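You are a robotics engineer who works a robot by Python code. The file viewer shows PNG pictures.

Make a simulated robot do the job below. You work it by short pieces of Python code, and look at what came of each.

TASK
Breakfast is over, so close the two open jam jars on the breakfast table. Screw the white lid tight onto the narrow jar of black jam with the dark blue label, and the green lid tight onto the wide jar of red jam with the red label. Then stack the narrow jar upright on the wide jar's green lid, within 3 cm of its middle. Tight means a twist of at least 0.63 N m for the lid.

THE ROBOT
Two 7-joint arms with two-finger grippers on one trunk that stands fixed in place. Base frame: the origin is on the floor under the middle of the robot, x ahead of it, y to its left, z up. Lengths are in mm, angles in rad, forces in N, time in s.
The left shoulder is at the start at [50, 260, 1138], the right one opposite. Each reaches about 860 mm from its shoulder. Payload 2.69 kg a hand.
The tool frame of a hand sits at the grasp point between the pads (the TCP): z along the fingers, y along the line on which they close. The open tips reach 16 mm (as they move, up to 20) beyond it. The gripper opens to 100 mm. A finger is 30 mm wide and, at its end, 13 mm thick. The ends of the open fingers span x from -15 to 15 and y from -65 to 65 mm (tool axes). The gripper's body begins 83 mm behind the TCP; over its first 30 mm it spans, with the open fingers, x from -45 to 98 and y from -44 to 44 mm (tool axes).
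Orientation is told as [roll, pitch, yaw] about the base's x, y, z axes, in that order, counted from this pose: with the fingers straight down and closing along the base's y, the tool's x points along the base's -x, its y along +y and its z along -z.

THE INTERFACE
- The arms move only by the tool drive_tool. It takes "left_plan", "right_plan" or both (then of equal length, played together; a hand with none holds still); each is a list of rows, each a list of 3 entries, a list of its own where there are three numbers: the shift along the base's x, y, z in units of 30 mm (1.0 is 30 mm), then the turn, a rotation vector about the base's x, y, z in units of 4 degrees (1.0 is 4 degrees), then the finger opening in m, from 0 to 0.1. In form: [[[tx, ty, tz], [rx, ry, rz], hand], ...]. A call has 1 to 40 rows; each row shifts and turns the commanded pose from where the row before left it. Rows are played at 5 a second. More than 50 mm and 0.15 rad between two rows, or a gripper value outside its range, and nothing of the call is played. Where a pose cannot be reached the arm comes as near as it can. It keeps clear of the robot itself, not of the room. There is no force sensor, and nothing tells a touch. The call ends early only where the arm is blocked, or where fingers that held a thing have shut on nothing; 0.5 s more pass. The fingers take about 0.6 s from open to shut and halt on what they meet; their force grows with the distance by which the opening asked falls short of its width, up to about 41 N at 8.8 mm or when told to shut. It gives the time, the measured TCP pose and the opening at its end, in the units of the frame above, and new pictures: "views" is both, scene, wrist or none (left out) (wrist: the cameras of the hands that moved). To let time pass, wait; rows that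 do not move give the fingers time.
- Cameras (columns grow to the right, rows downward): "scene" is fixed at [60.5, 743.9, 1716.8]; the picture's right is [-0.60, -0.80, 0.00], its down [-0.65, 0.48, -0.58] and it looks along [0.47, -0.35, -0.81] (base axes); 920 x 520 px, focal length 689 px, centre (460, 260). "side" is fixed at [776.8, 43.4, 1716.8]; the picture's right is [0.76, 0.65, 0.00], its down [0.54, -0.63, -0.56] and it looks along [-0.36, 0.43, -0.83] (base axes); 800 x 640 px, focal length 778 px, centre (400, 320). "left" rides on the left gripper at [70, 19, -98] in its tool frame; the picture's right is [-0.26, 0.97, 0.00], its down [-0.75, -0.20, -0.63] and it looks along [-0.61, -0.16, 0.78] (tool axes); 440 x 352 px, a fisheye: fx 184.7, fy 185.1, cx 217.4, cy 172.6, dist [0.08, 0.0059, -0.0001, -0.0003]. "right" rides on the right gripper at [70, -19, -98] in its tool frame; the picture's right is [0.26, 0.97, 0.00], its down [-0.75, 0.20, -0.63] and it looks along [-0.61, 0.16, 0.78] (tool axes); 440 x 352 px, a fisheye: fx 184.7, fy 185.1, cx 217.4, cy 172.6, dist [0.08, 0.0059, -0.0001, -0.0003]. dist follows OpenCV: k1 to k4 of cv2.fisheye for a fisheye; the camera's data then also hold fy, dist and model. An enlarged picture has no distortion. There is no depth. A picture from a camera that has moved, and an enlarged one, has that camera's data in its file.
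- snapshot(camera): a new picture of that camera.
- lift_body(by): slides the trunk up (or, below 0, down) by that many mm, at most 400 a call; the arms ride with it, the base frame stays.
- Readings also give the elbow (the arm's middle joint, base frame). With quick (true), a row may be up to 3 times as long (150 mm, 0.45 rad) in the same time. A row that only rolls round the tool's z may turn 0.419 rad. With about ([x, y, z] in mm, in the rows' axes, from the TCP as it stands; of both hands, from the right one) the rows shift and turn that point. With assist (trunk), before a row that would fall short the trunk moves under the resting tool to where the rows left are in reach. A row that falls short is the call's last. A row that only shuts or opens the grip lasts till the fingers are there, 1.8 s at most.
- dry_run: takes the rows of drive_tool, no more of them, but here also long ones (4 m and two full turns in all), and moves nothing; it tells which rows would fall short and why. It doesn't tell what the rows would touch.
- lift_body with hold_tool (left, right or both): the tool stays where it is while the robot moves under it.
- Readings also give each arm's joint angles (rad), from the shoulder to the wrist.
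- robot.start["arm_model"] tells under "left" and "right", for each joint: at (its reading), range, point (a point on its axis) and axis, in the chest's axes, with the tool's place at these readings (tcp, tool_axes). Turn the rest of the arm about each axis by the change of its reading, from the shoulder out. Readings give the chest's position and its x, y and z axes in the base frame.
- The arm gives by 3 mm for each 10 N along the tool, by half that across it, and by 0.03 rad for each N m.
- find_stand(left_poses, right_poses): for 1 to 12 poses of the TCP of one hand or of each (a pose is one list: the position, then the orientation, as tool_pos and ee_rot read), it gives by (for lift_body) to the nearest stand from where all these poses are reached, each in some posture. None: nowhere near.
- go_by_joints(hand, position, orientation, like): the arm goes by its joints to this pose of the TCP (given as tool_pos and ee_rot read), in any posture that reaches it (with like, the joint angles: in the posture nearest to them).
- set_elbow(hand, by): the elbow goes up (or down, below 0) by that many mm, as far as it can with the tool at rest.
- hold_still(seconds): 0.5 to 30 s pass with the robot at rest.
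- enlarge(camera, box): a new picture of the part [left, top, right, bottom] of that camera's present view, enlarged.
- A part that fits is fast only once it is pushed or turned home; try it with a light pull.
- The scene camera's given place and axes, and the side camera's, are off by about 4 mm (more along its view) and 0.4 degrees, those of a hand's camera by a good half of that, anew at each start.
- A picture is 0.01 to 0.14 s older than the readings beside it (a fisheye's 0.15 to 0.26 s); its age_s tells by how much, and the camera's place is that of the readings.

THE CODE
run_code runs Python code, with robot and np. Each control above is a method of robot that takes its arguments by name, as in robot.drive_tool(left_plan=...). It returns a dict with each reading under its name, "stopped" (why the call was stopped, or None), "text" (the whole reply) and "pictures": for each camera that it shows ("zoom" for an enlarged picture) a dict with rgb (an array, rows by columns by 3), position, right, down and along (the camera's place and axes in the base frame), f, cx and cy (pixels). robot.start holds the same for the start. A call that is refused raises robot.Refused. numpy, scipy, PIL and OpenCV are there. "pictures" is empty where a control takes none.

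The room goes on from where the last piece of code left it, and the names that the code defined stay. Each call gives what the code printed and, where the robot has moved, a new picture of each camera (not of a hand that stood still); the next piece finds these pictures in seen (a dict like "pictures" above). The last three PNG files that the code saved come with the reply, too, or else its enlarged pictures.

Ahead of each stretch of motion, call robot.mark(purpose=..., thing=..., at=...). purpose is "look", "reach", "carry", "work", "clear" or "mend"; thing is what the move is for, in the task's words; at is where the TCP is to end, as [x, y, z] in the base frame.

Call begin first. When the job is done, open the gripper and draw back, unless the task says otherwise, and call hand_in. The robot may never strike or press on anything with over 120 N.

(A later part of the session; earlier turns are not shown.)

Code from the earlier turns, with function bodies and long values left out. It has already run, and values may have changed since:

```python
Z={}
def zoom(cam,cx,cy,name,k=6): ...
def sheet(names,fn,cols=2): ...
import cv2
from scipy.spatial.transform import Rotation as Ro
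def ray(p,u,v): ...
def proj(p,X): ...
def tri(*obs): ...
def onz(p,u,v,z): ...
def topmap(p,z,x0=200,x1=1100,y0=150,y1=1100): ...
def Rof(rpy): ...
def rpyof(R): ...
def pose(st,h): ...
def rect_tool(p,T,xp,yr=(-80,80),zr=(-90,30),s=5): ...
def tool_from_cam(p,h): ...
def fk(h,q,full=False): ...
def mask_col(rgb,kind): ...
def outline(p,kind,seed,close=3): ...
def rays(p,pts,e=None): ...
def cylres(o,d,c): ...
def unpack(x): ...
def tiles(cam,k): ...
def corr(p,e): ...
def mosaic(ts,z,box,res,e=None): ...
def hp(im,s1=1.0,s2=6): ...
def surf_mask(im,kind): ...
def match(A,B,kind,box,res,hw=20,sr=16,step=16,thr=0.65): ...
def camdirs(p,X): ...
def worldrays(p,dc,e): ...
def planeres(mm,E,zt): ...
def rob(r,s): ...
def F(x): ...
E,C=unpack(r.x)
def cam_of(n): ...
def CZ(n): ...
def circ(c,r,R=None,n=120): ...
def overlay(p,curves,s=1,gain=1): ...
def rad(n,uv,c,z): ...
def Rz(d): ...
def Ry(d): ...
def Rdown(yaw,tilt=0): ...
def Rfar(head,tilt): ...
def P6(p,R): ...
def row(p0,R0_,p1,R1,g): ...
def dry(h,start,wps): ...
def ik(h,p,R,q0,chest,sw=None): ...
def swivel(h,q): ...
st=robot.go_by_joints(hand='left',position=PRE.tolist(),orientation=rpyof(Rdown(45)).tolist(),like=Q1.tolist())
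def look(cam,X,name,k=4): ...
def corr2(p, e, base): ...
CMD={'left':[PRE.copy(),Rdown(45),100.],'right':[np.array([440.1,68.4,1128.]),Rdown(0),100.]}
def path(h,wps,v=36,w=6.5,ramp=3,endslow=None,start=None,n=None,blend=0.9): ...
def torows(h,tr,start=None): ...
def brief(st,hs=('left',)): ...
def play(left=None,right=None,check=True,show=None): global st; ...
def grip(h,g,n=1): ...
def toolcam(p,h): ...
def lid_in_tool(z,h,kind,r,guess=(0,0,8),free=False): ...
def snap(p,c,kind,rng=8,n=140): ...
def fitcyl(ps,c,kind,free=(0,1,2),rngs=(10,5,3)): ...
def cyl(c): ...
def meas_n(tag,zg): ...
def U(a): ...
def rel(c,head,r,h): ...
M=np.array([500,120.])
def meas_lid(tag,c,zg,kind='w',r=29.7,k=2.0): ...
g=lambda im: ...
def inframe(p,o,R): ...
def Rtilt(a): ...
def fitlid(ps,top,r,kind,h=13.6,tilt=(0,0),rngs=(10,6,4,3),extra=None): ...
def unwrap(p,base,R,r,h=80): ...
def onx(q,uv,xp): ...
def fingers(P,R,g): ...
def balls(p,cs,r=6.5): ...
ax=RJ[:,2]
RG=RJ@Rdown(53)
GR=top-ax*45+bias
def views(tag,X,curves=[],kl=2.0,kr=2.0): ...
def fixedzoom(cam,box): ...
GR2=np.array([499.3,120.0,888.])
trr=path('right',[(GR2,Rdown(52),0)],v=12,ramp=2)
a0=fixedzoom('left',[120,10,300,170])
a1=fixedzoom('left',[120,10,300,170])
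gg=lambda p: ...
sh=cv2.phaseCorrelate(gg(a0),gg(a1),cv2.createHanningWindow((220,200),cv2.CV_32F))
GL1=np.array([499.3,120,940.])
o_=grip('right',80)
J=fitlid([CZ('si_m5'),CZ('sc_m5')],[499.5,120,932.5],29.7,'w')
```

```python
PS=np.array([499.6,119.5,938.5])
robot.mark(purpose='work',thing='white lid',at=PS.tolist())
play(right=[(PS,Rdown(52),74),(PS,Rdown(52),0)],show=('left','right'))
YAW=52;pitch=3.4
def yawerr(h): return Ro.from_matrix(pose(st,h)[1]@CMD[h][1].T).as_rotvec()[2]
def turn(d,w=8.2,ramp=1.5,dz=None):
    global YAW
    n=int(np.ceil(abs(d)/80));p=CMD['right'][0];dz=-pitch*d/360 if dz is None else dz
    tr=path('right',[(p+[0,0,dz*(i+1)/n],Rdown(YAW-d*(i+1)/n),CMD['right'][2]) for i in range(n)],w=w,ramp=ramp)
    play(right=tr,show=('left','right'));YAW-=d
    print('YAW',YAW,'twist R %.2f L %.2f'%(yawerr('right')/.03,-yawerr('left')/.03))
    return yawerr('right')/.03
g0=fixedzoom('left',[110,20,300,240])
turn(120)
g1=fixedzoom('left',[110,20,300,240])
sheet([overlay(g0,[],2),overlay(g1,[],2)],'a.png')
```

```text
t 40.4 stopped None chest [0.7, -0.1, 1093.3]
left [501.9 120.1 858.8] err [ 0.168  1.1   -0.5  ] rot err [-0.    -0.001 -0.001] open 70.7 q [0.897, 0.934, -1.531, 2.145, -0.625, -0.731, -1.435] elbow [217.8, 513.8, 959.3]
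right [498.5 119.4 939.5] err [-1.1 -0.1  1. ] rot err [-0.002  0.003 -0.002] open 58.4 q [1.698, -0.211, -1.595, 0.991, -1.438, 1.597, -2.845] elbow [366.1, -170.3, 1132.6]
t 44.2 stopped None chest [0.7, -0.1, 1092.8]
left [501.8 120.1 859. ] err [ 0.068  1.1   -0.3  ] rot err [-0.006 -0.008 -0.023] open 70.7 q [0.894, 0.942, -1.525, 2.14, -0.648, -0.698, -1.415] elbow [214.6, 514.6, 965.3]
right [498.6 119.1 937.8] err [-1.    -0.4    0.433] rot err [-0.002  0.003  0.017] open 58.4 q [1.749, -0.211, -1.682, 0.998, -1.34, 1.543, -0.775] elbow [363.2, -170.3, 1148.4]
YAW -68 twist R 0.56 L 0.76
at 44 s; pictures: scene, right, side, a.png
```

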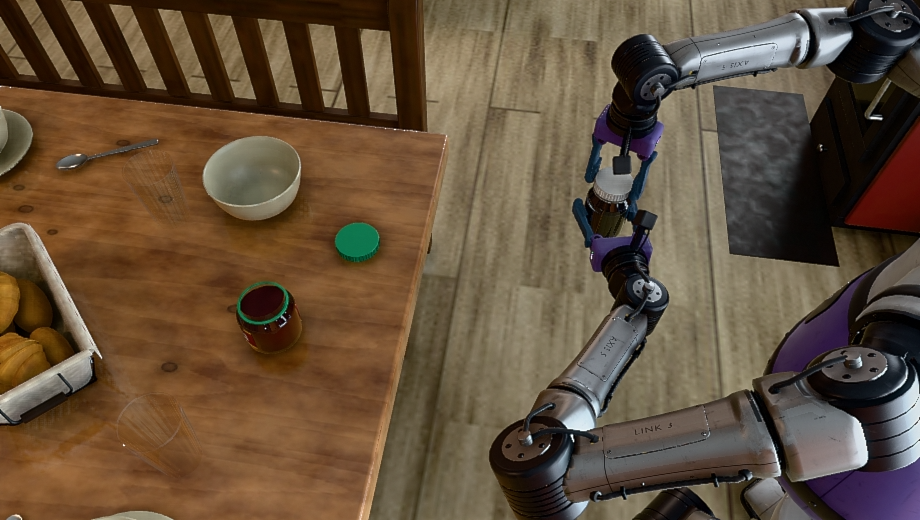

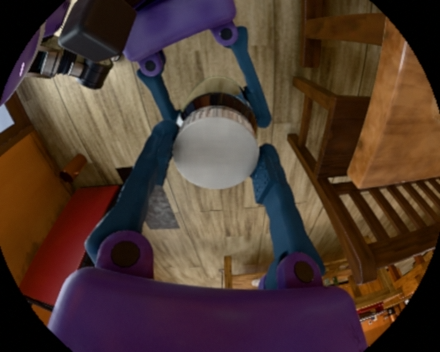

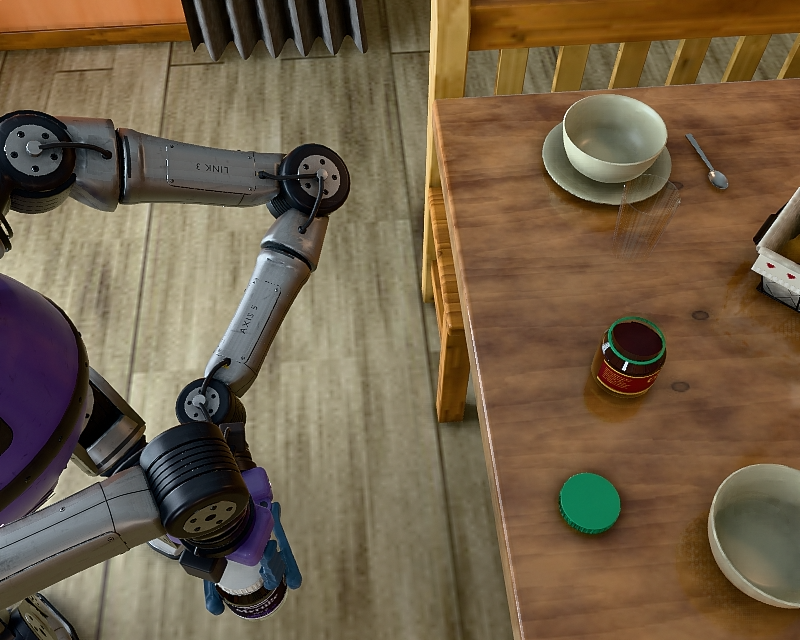

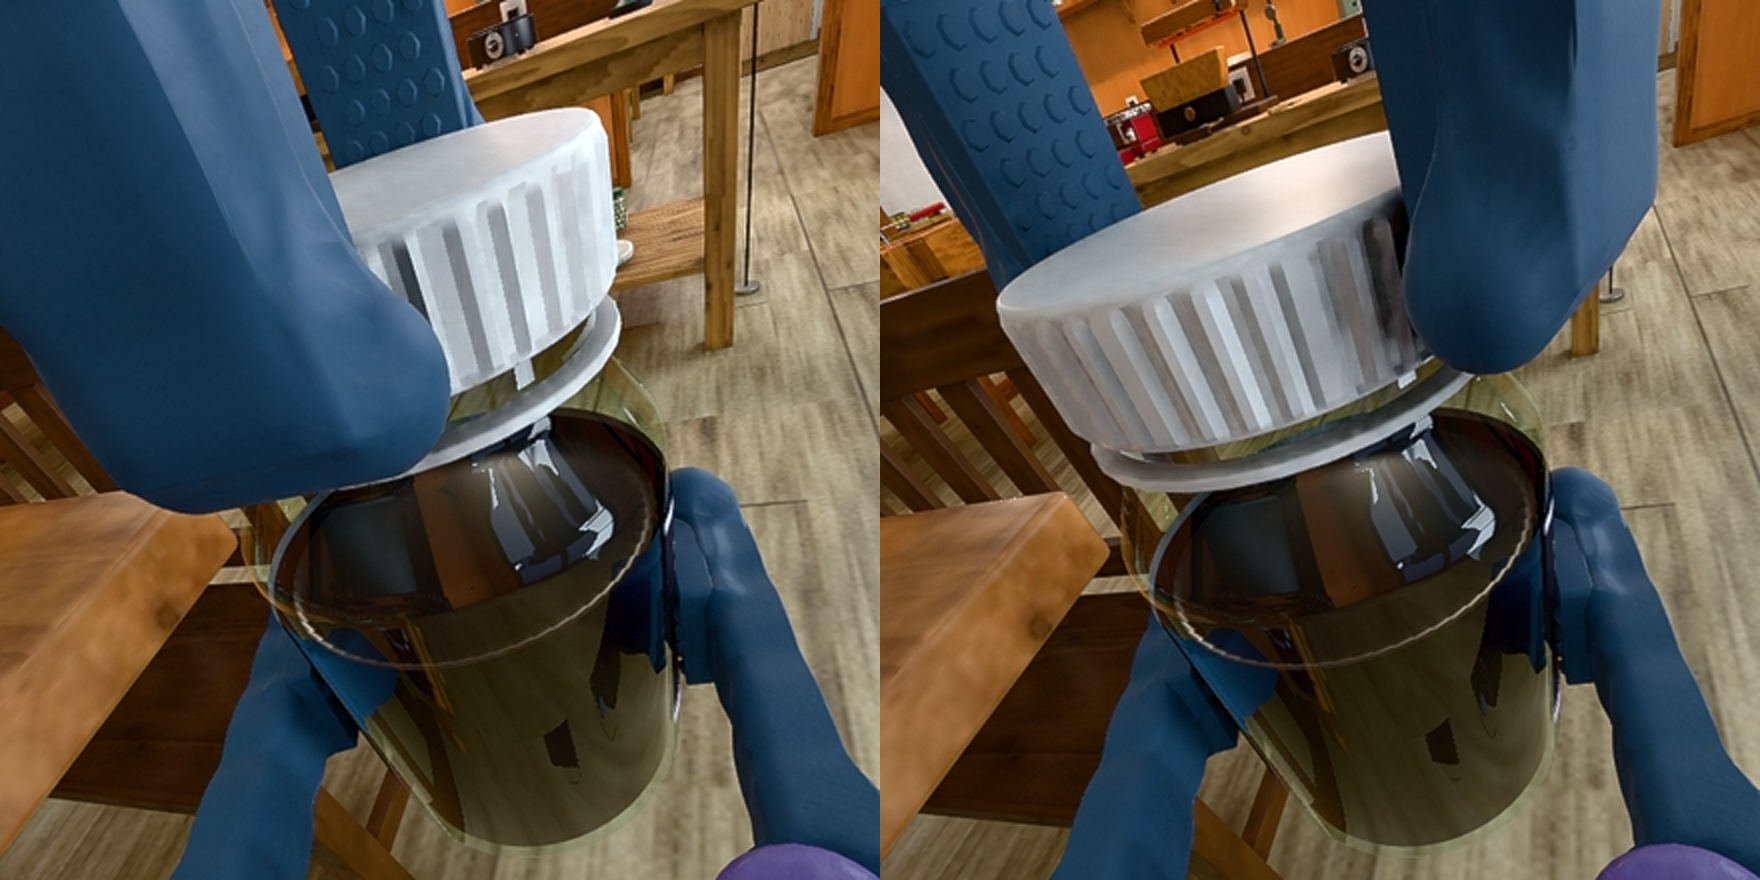

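```python
b0=fixedzoom('side',[190,530,320,634]);r0=fixedzoom('right',[150,80,280,200])
turn(9,w=4)
b1=fixedzoom('side',[190,530,320,634]);r1=fixedzoom('right',[150,80,280,200])
sheet([b0['rgb'],b1['rgb'],overlay(r0,[],1.45,1.3),overlay(r1,[],1.45,1.3)],'a.png')
```

```text
t 45.3 stopped None chest [0.7, -0.0, 1092.8]
left [500.3 119.5 860.3] err [-1.432  0.5    1.   ] rot err [-0.001 -0.006 -0.021] open 69.2 q [0.895, 0.944, -1.529, 2.145, -0.641, -0.705, -1.424] elbow [212.9, 516.1, 962.4]
right [500.1 118.7 936.8] err [ 0.5   -0.8   -0.482] rot err [-0.007 -0.003  0.016] open 58.4 q [1.754, -0.215, -1.691, 0.991, -1.337, 1.539, -0.623] elbow [362.6, -172.3, 1147.3]
YAW -77 twist R 0.53 L 0.71
at 45 s; pictures: scene, right, side, a.png
```

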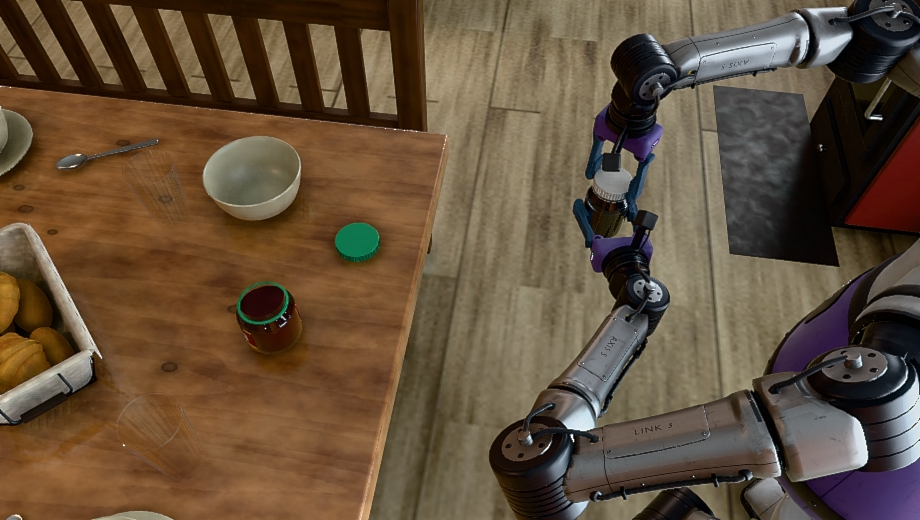

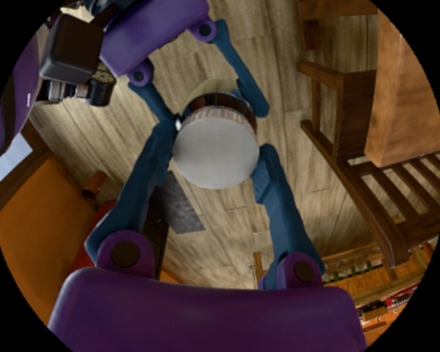

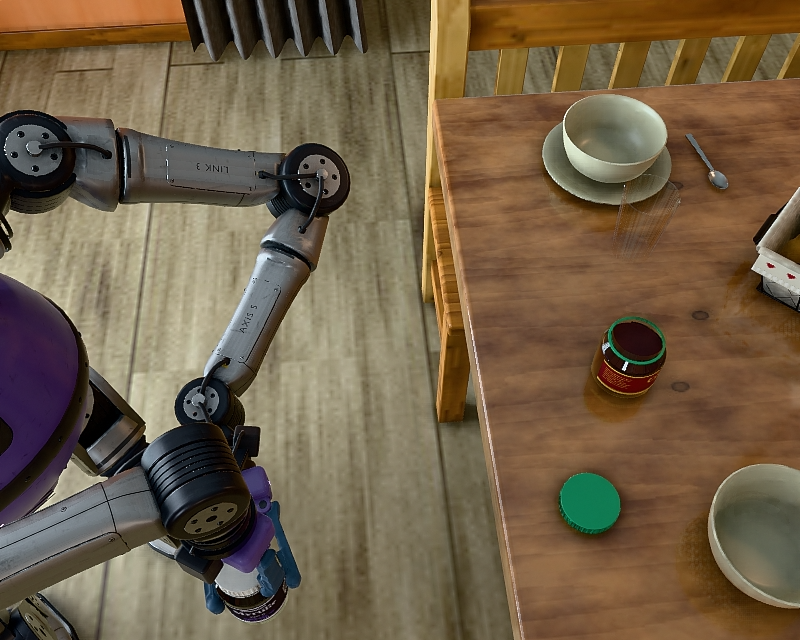

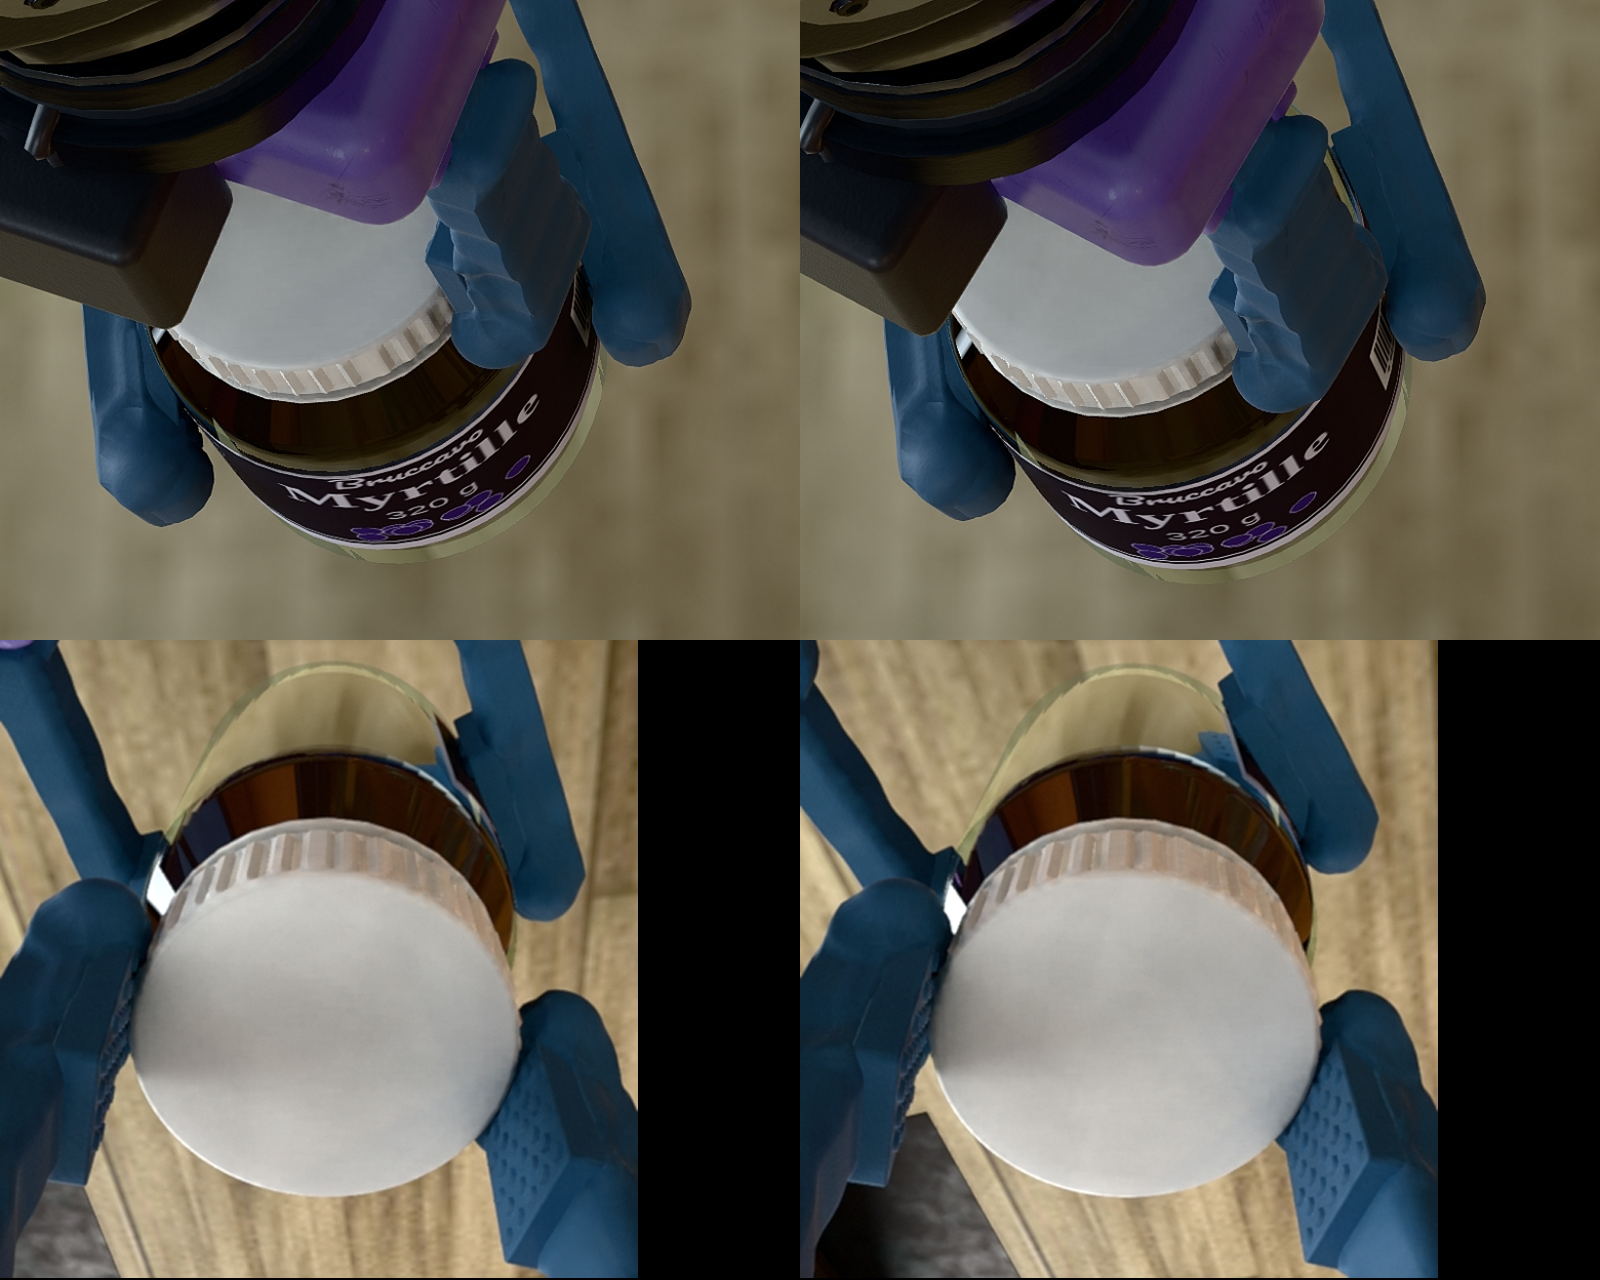

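```python
def bgrot(ref,cur,roi):
    A=cv2.cvtColor(ref['rgb'],cv2.COLOR_RGB2GRAY);B=cv2.cvtColor(cur['rgb'],cv2.COLOR_RGB2GRAY);m=np.zeros_like(A)
    for x0,y0,x1,y1 in roi:m[y0:y1,x0:x1]=255
    p=cv2.goodFeaturesToTrack(A,150,.01,5,mask=m);q,ok,_=cv2.calcOpticalFlowPyrLK(A,B,p,None,winSize=(21,21),maxLevel=3)
    p2,ok2,_=cv2.calcOpticalFlowPyrLK(B,A,q,None,winSize=(21,21),maxLevel=3);k=(ok[:,0]>0)&(np.linalg.norm(p2-p,axis=2)[:,0]<.3)
    a=rays(ref,p[k,0])[1];b=rays(ref,q[k,0])[1];w=np.ones(len(a))
    for i in range(15):
        R,_=Ro.align_vectors(a,b,w);e=np.linalg.norm(R.apply(b)-a,axis=1);w=1/(1+(e/.0007)**2)
    return R.as_rotvec(),int((e<.0015).sum())
ROI=[(330,0,440,230),(390,230,440,330)]
def ldef(ref): 
    cur=fixedzoom('left',[110,20,300,240]);r,n=bgrot(ref,cur,ROI);print('left give',r*1000,n,'-> %.2f Nm'%(-r[2]/.03));return cur
print(bgrot(g0,g1,ROI));g2=ldef(g0)
def turn2(d,shift,w=3):
    global YAW
    play(right=path('right',[(CMD['right'][0]+shift,Rdown(YAW-d),0)],w=w,ramp=1.5),show=('left','right'));YAW-=d
    print('YAW',YAW,'twist R %.2f L %.2f'%((yawerr('right')+.002)/.03,-(yawerr('left')+.002)/.03))
turn2(11,-3.5*U(-30))
g3=ldef(g0)
b2=fixedzoom('side',[190,530,320,634]);r2=fixedzoom('right',[150,80,280,200])
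sheet([b1['rgb'],b2['rgb'],overlay(r1,[],1.45,1.3),overlay(r2,[],1.45,1.3)],'a.png')
```

```text
(array([ 0.003, -0.013, -0.027]), 5)
left give [  1.577  -5.419 -19.698] 43 -> 0.66 Nm
t 46.8 stopped None chest [0.7, -0.1, 1092.8]
left [498.  117.5 860. ] err [-3.732 -1.5    0.7  ] rot err [-0.004 -0.004 -0.051] open 68.6 q [0.897, 0.956, -1.527, 2.142, -0.658, -0.658, -1.403] elbow [212.8, 518.0, 965.4]
right [499.1 119.  936.6] err [ 2.531 -2.25  -0.682] rot err [-0.005 -0.01   0.048] open 58.9 q [1.761, -0.211, -1.7, 1.012, -1.335, 1.527, -0.449] elbow [365.0, -169.5, 1153.1]
YAW -88 twist R 1.66 L 1.63
left give [ -3.804  -5.698 -51.845] 42 -> 1.73 Nm
at 47 s; pictures: scene, right, side, a.png
```

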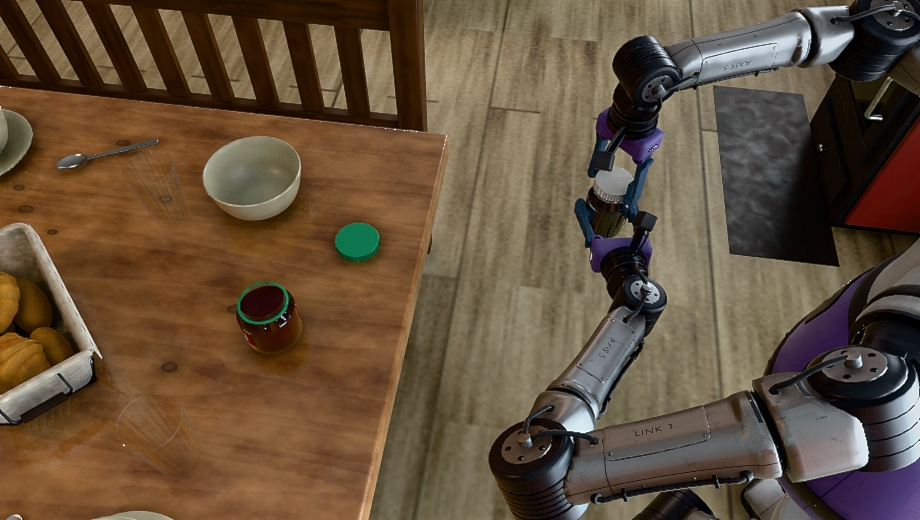

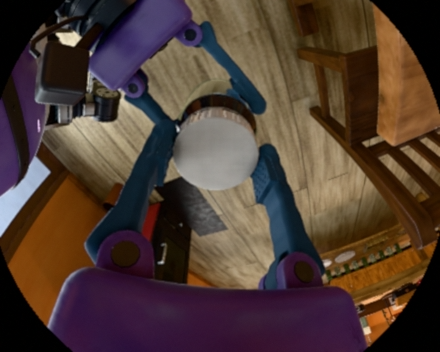

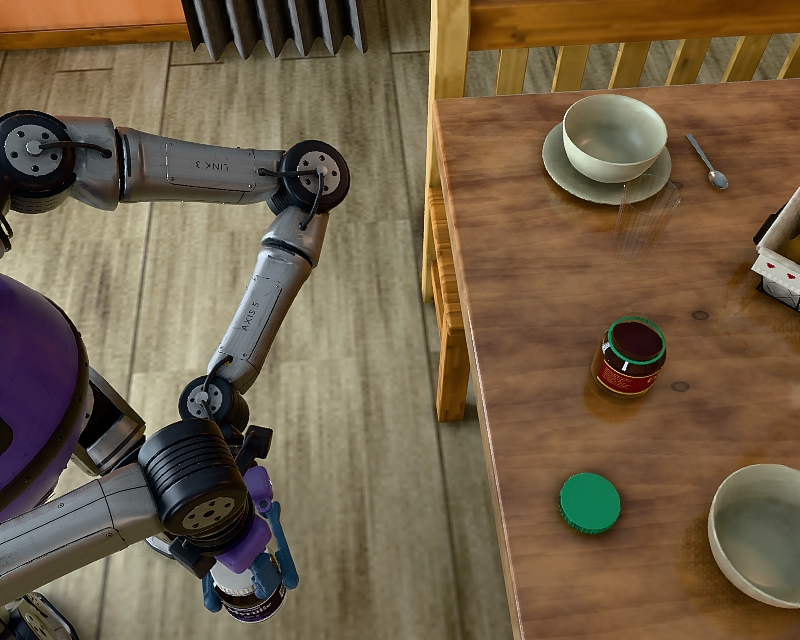

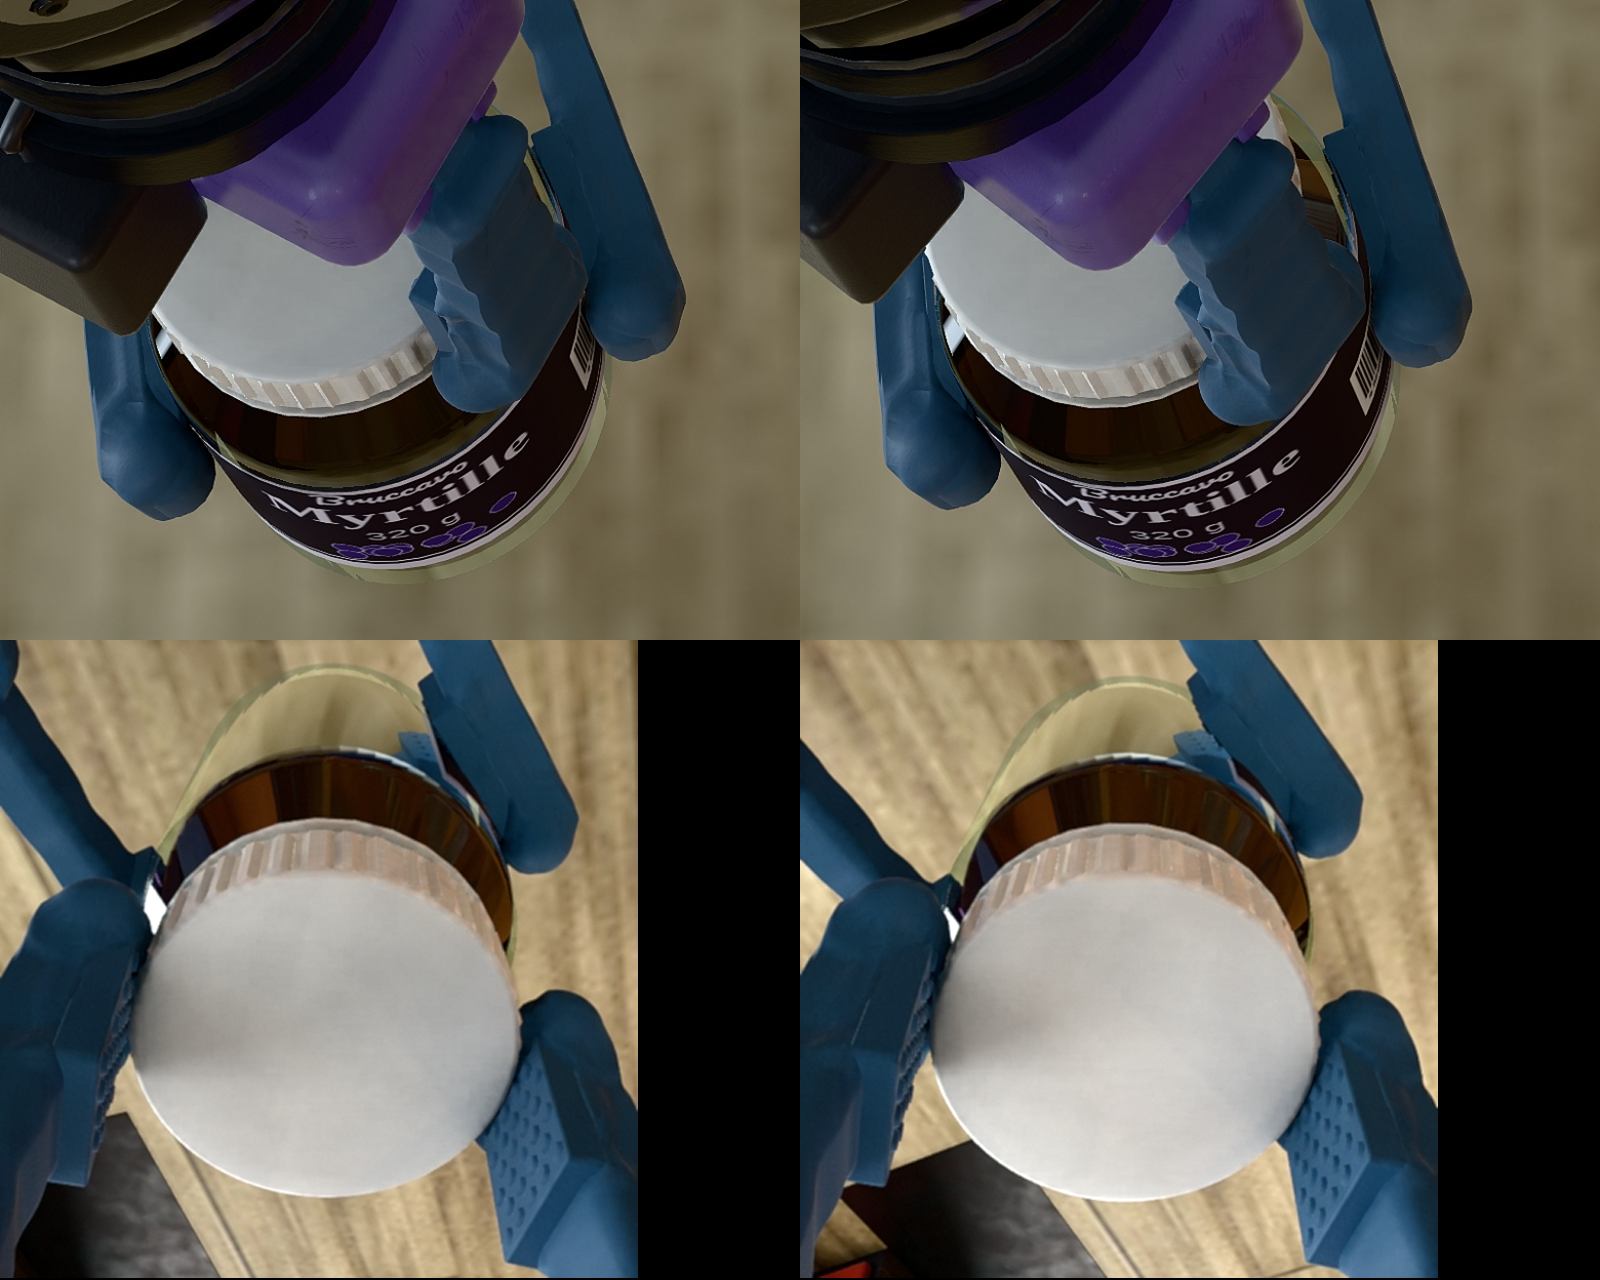

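```python
def lab_az(p,guess):
    p=corr(p,E['side'])
    R_=fitcyl([p],[guess[0],guess[1],912.2,913.2,29.7],'w',free=(0,1),rngs=(8,4,3));c=R_[0]
    return c,unwrap(p,[c[0],c[1],819],Rz(-120),35)[:,:720]
out=[]
for p in (Z['si_m5'],b0,b1,b2):
    c,im=lab_az(p,(499.8,119.2));print(c);out.append(im)
sheet(out,'b.png',2)
look('scene',[499,119,915],'sc_t1',8)
sheet([overlay(g3,[],1.6),'sc_t1'],'a.png')
```

```text
[498.09  119.756 912.2   913.2    29.7  ]
[496.162 120.11  912.2   913.2    29.7  ]
[500.248 119.361 912.2   913.2    29.7  ]
[498.044 119.362 912.2   913.2    29.7  ]
at 47 s; pictures: b.png, a.png
```

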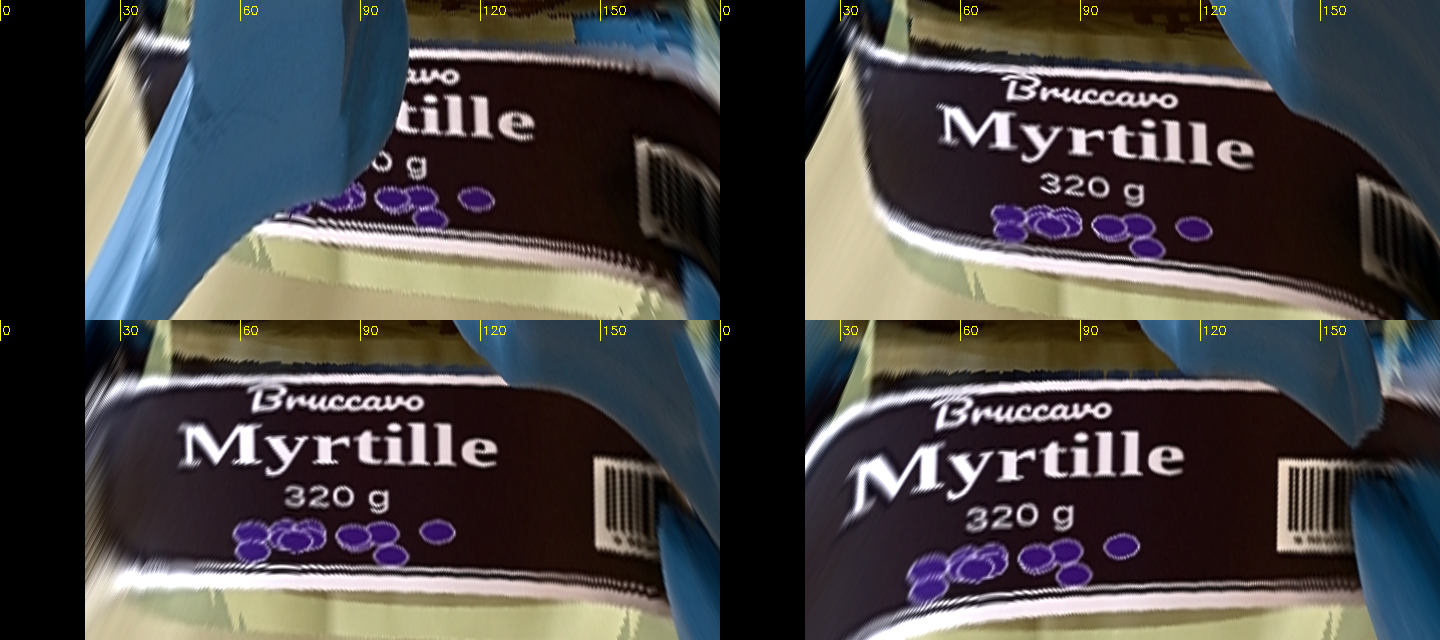

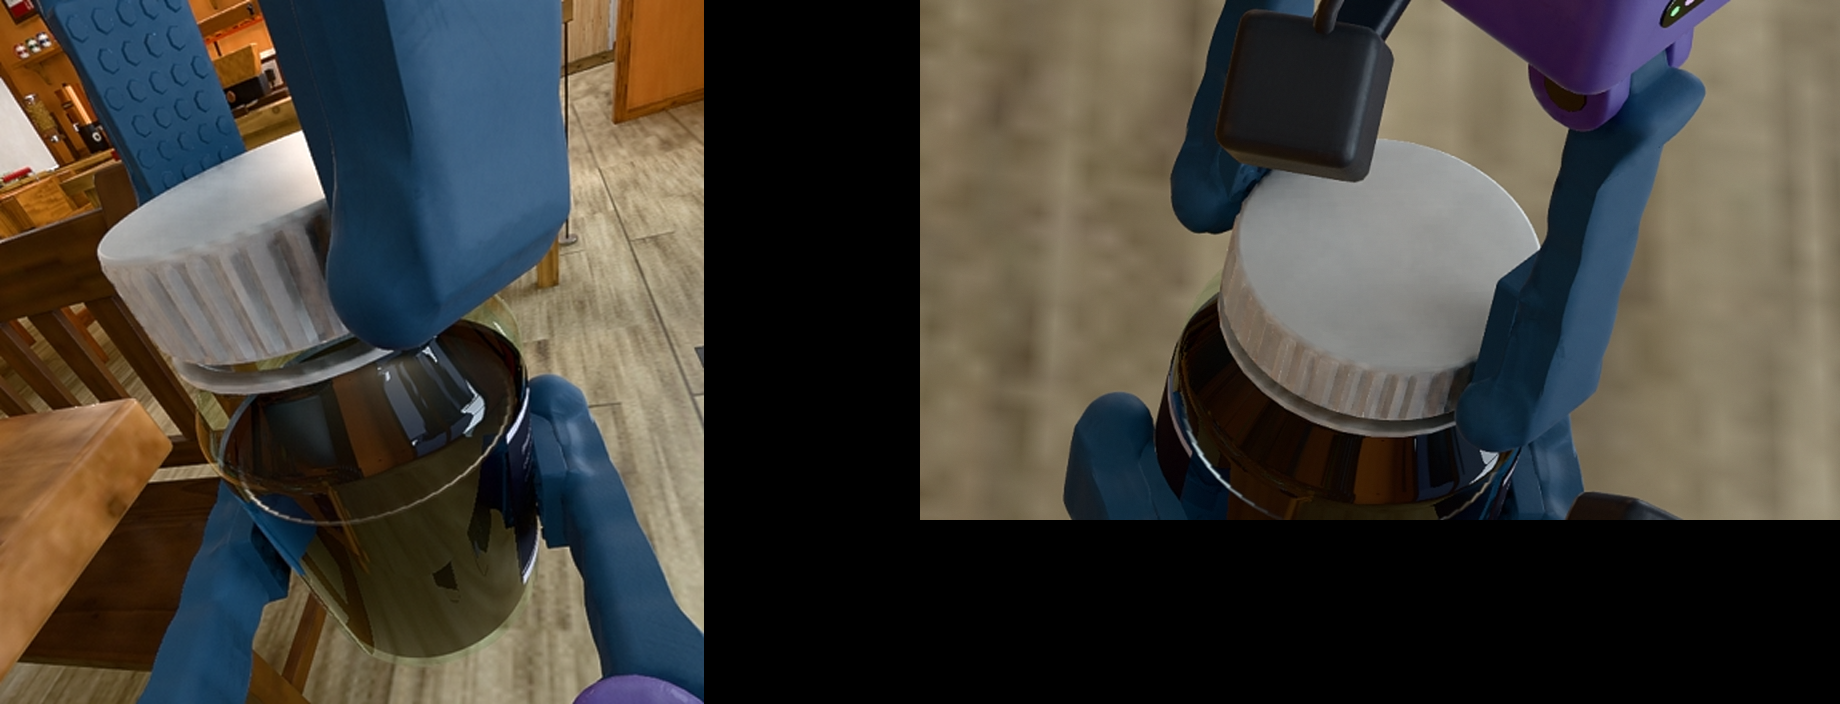

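```python
robot.mark(purpose='clear',thing='white lid',at=[500.,120.,1005.])
o_=[(CMD['right'][0]+2*U(-30),Rdown(-86),0),(CMD['right'][0]+2*U(-30),Rdown(-86),92)]
play(right=o_+path('right',[([499,120,965],Rdown(-82),92),([500,120,1005],Rdown(-62),92)],v=24,ramp=2,start=o_[1]),show=('left','right'))
views('m6',np.array([501,119,895]),kr=3)
J=fitlid([CZ('si_m6'),CZ('sc_m6')],[502,118,931],29.7,'w');print(J)
```

```text
t 49.2 stopped None chest [0.7, -0.0, 1092.8]
left [502.4 119.8 860.2] err [0.668 0.8   0.9  ] rot err [ 0.001 -0.001 -0.004] open 68.6 q [0.897, 0.934, -1.531, 2.147, -0.625, -0.733, -1.436] elbow [214.2, 514.2, 960.3]
right [ 500.2  119.9 1004.6] err [ 0.2 -0.1 -0.4] rot err [ 0.002 -0.001  0.   ] open 91.3 q [1.843, -0.229, -1.604, 0.925, -1.3, 1.651, -0.901] elbow [356.2, -165.7, 1175.8]
(array([501.52 , 119.476, 929.48 ,  -0.03 ,  -0.033]), [83, 86], 0.19)
at 49 s; pictures: scene, right, side, a.png
```

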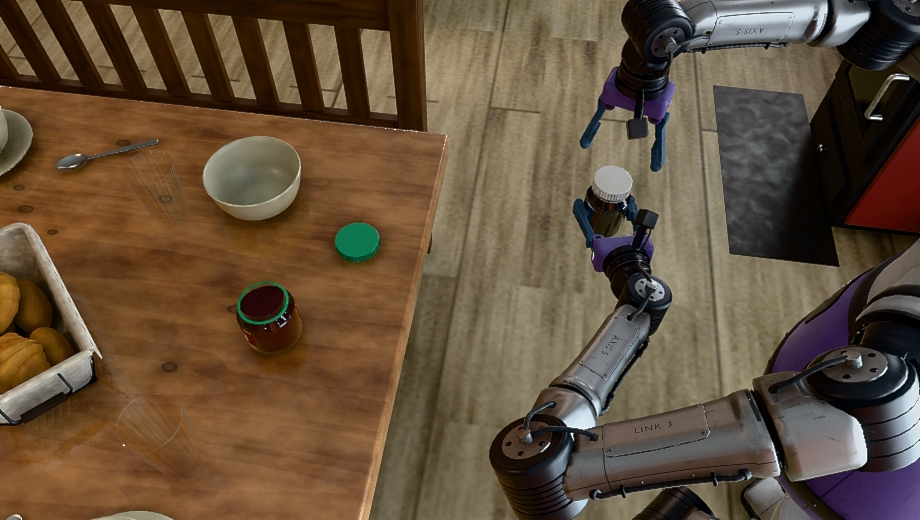

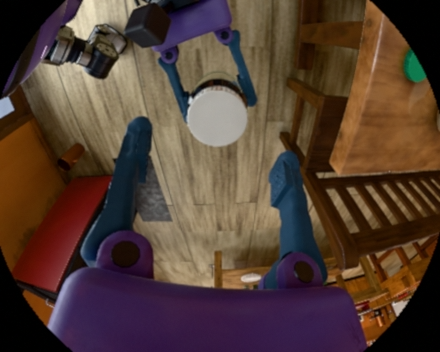

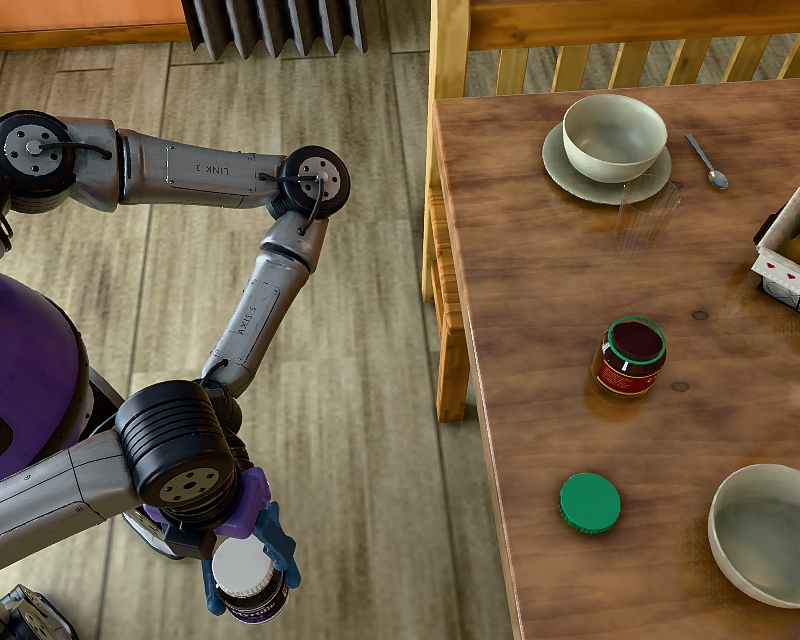

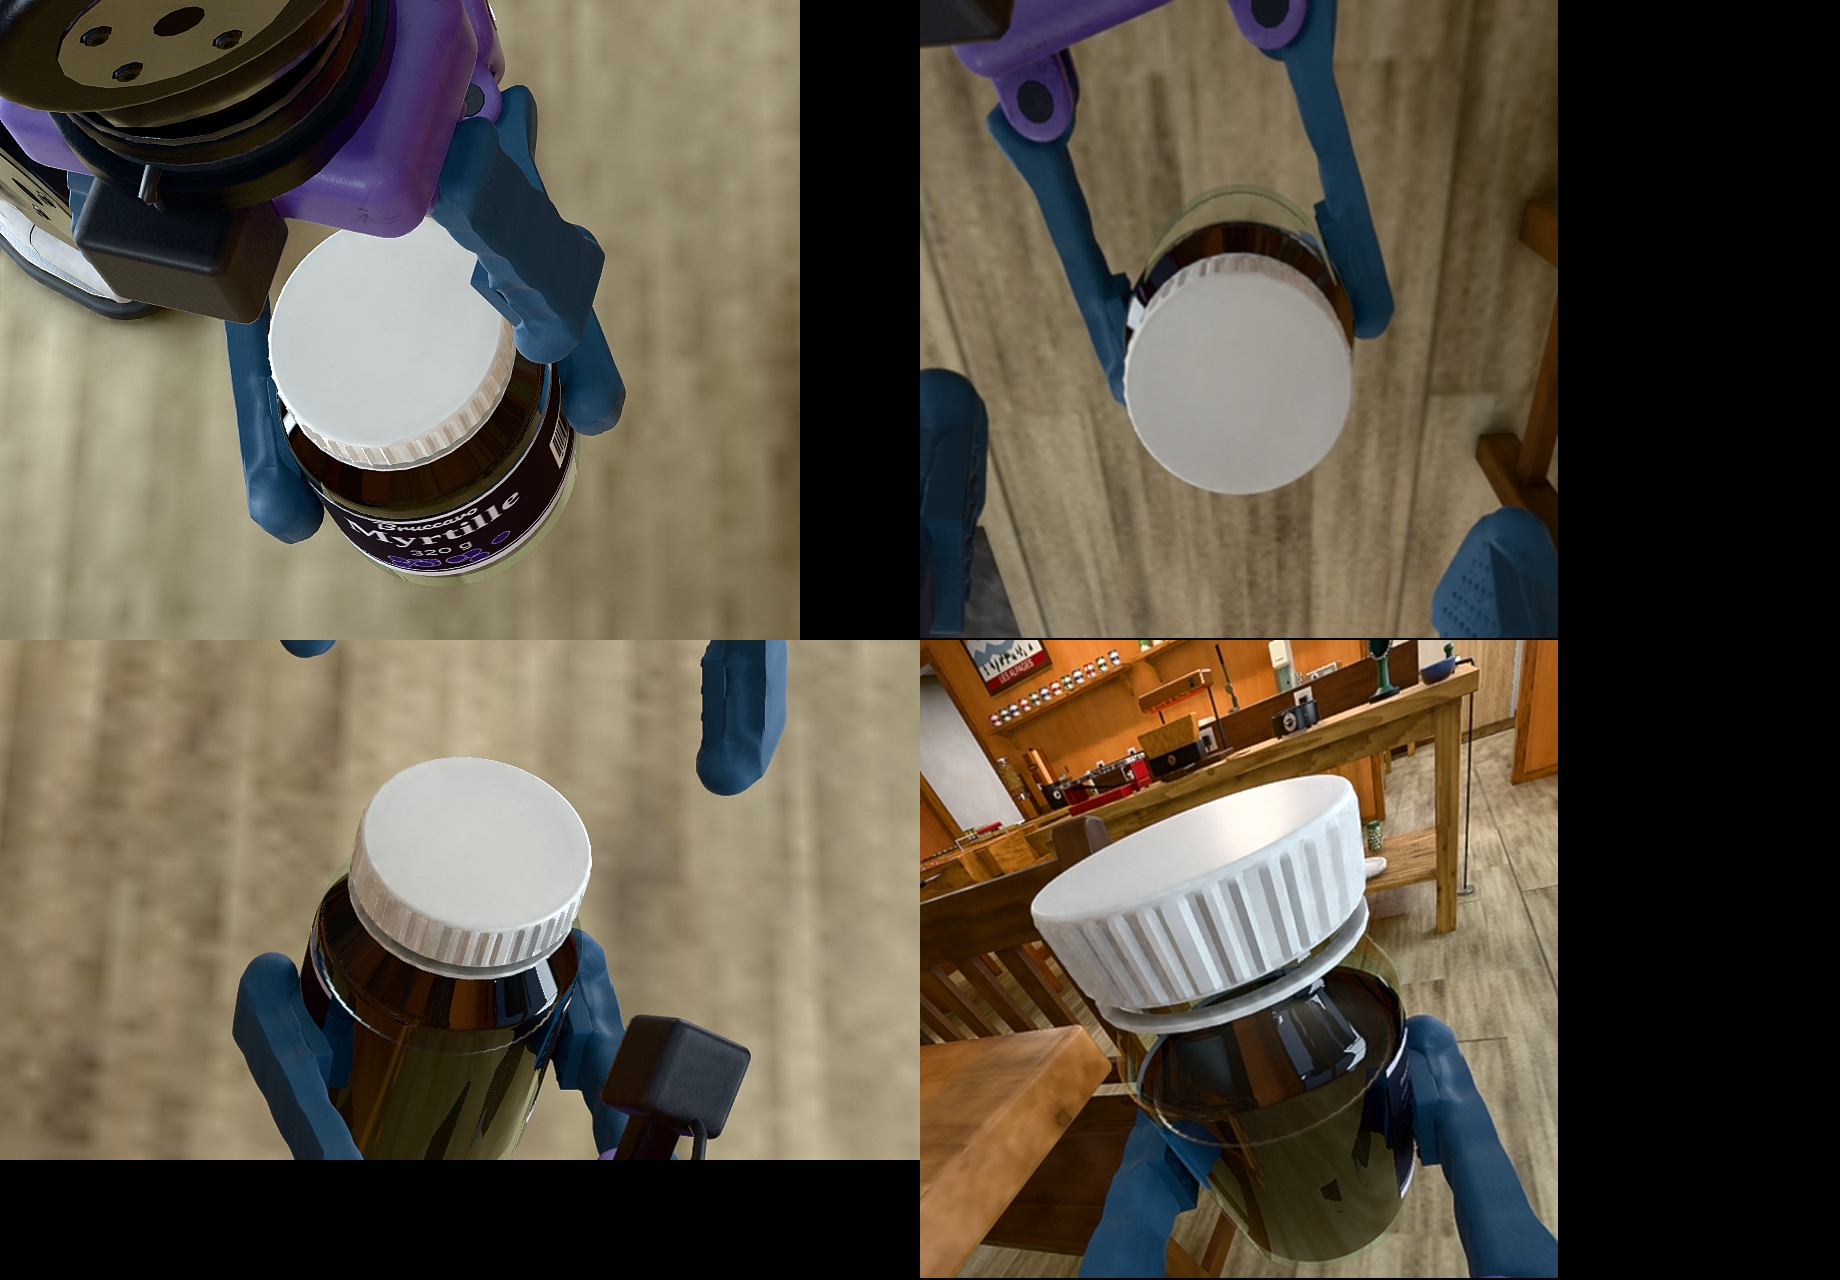

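```python
J=fitlid([CZ('si_m6'),CZ('sc_m6')],J[0][:3],29.7,'w',tilt=J[0][3:],rngs=(4,3),extra=[(CZ('si_m6'),np.array([(440,587),(505,569),(555,523),(578,460)],float),[0,0,-112,-110,33.3])]);print(J)
x=J[0];RJ=Rtilt(x[3:]);base=x[:3]+RJ@[0,0,-112];print('base',base)
assert np.linalg.norm(x[3:])<.06
def jar_to(base0,RJ0,T0,base1,dyaw):
    D=Rz(dyaw)@RJ0.T;return np.array(base1)+D@(T0[0]-base0),D@T0[1]
T0=[CMD['left'][0].copy(),CMD['left'][1].copy()];NP=np.array([432,700.])
W=lambda b,dy:(*jar_to(base,RJ,T0,b,dy),0)
print(W([*NP,789.5],78)[0])
tl=path('left',[W([535,300,822],24),W([535,500,826],52),W([455,672,822],75),W([*NP,797.5],78)],v=28,ramp=5,endslow=6)
trr=path('right',[([*M,1005],Rdown(-6),96),([*M,1005],Rdown(50),96)],n=len(tl),ramp=4)
robot.mark(purpose='carry',thing='narrow jar',at=[float(v) for v in W([*NP,789.5],78)[0]])
h0=fixedzoom('left',[110,20,300,240])
play(tl,trr)
h1=fixedzoom('left',[110,20,300,240])
views('p1',np.array([*NP,850]),kr=8)
J2=fitlid([CZ('si_p1'),CZ('sc_p1')],[*NP,909.5],29.7,'w');print(J2)
sheet([h0['rgb'],h1['rgb']],'b.png')
```

```text
(array([501.569, 119.48 , 929.353,  -0.012,  -0.018]), [83, 84], 0.27)
base [503.537 118.186 817.378]
[431.456 699.024 831.454]
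t 55.4 stopped None chest [0.6, 0.2, 1092.8]
left [430.2 698.4 840.8] err [-1.256 -0.624  1.346] rot err [-0.004 -0.001 -0.003] open 68.6 q [0.656, 1.6, -1.391, 1.791, -0.368, -1.107, -0.84] elbow [59.9, 592.1, 1086.0]
right [ 499.7  120.2 1004.4] err [-0.3  0.2 -0.6] rot err [-0.004  0.001  0.003] open 94.4 q [1.792, -0.239, -1.513, 0.911, -1.401, 1.709, -2.85] elbow [357.9, -163.0, 1165.6]
(array([430.22 , 699.051, 909.053,   0.136,   0.051]), [116, 64], 0.17)
at 55 s; pictures: scene, right, left, side, a.png, b.png
```

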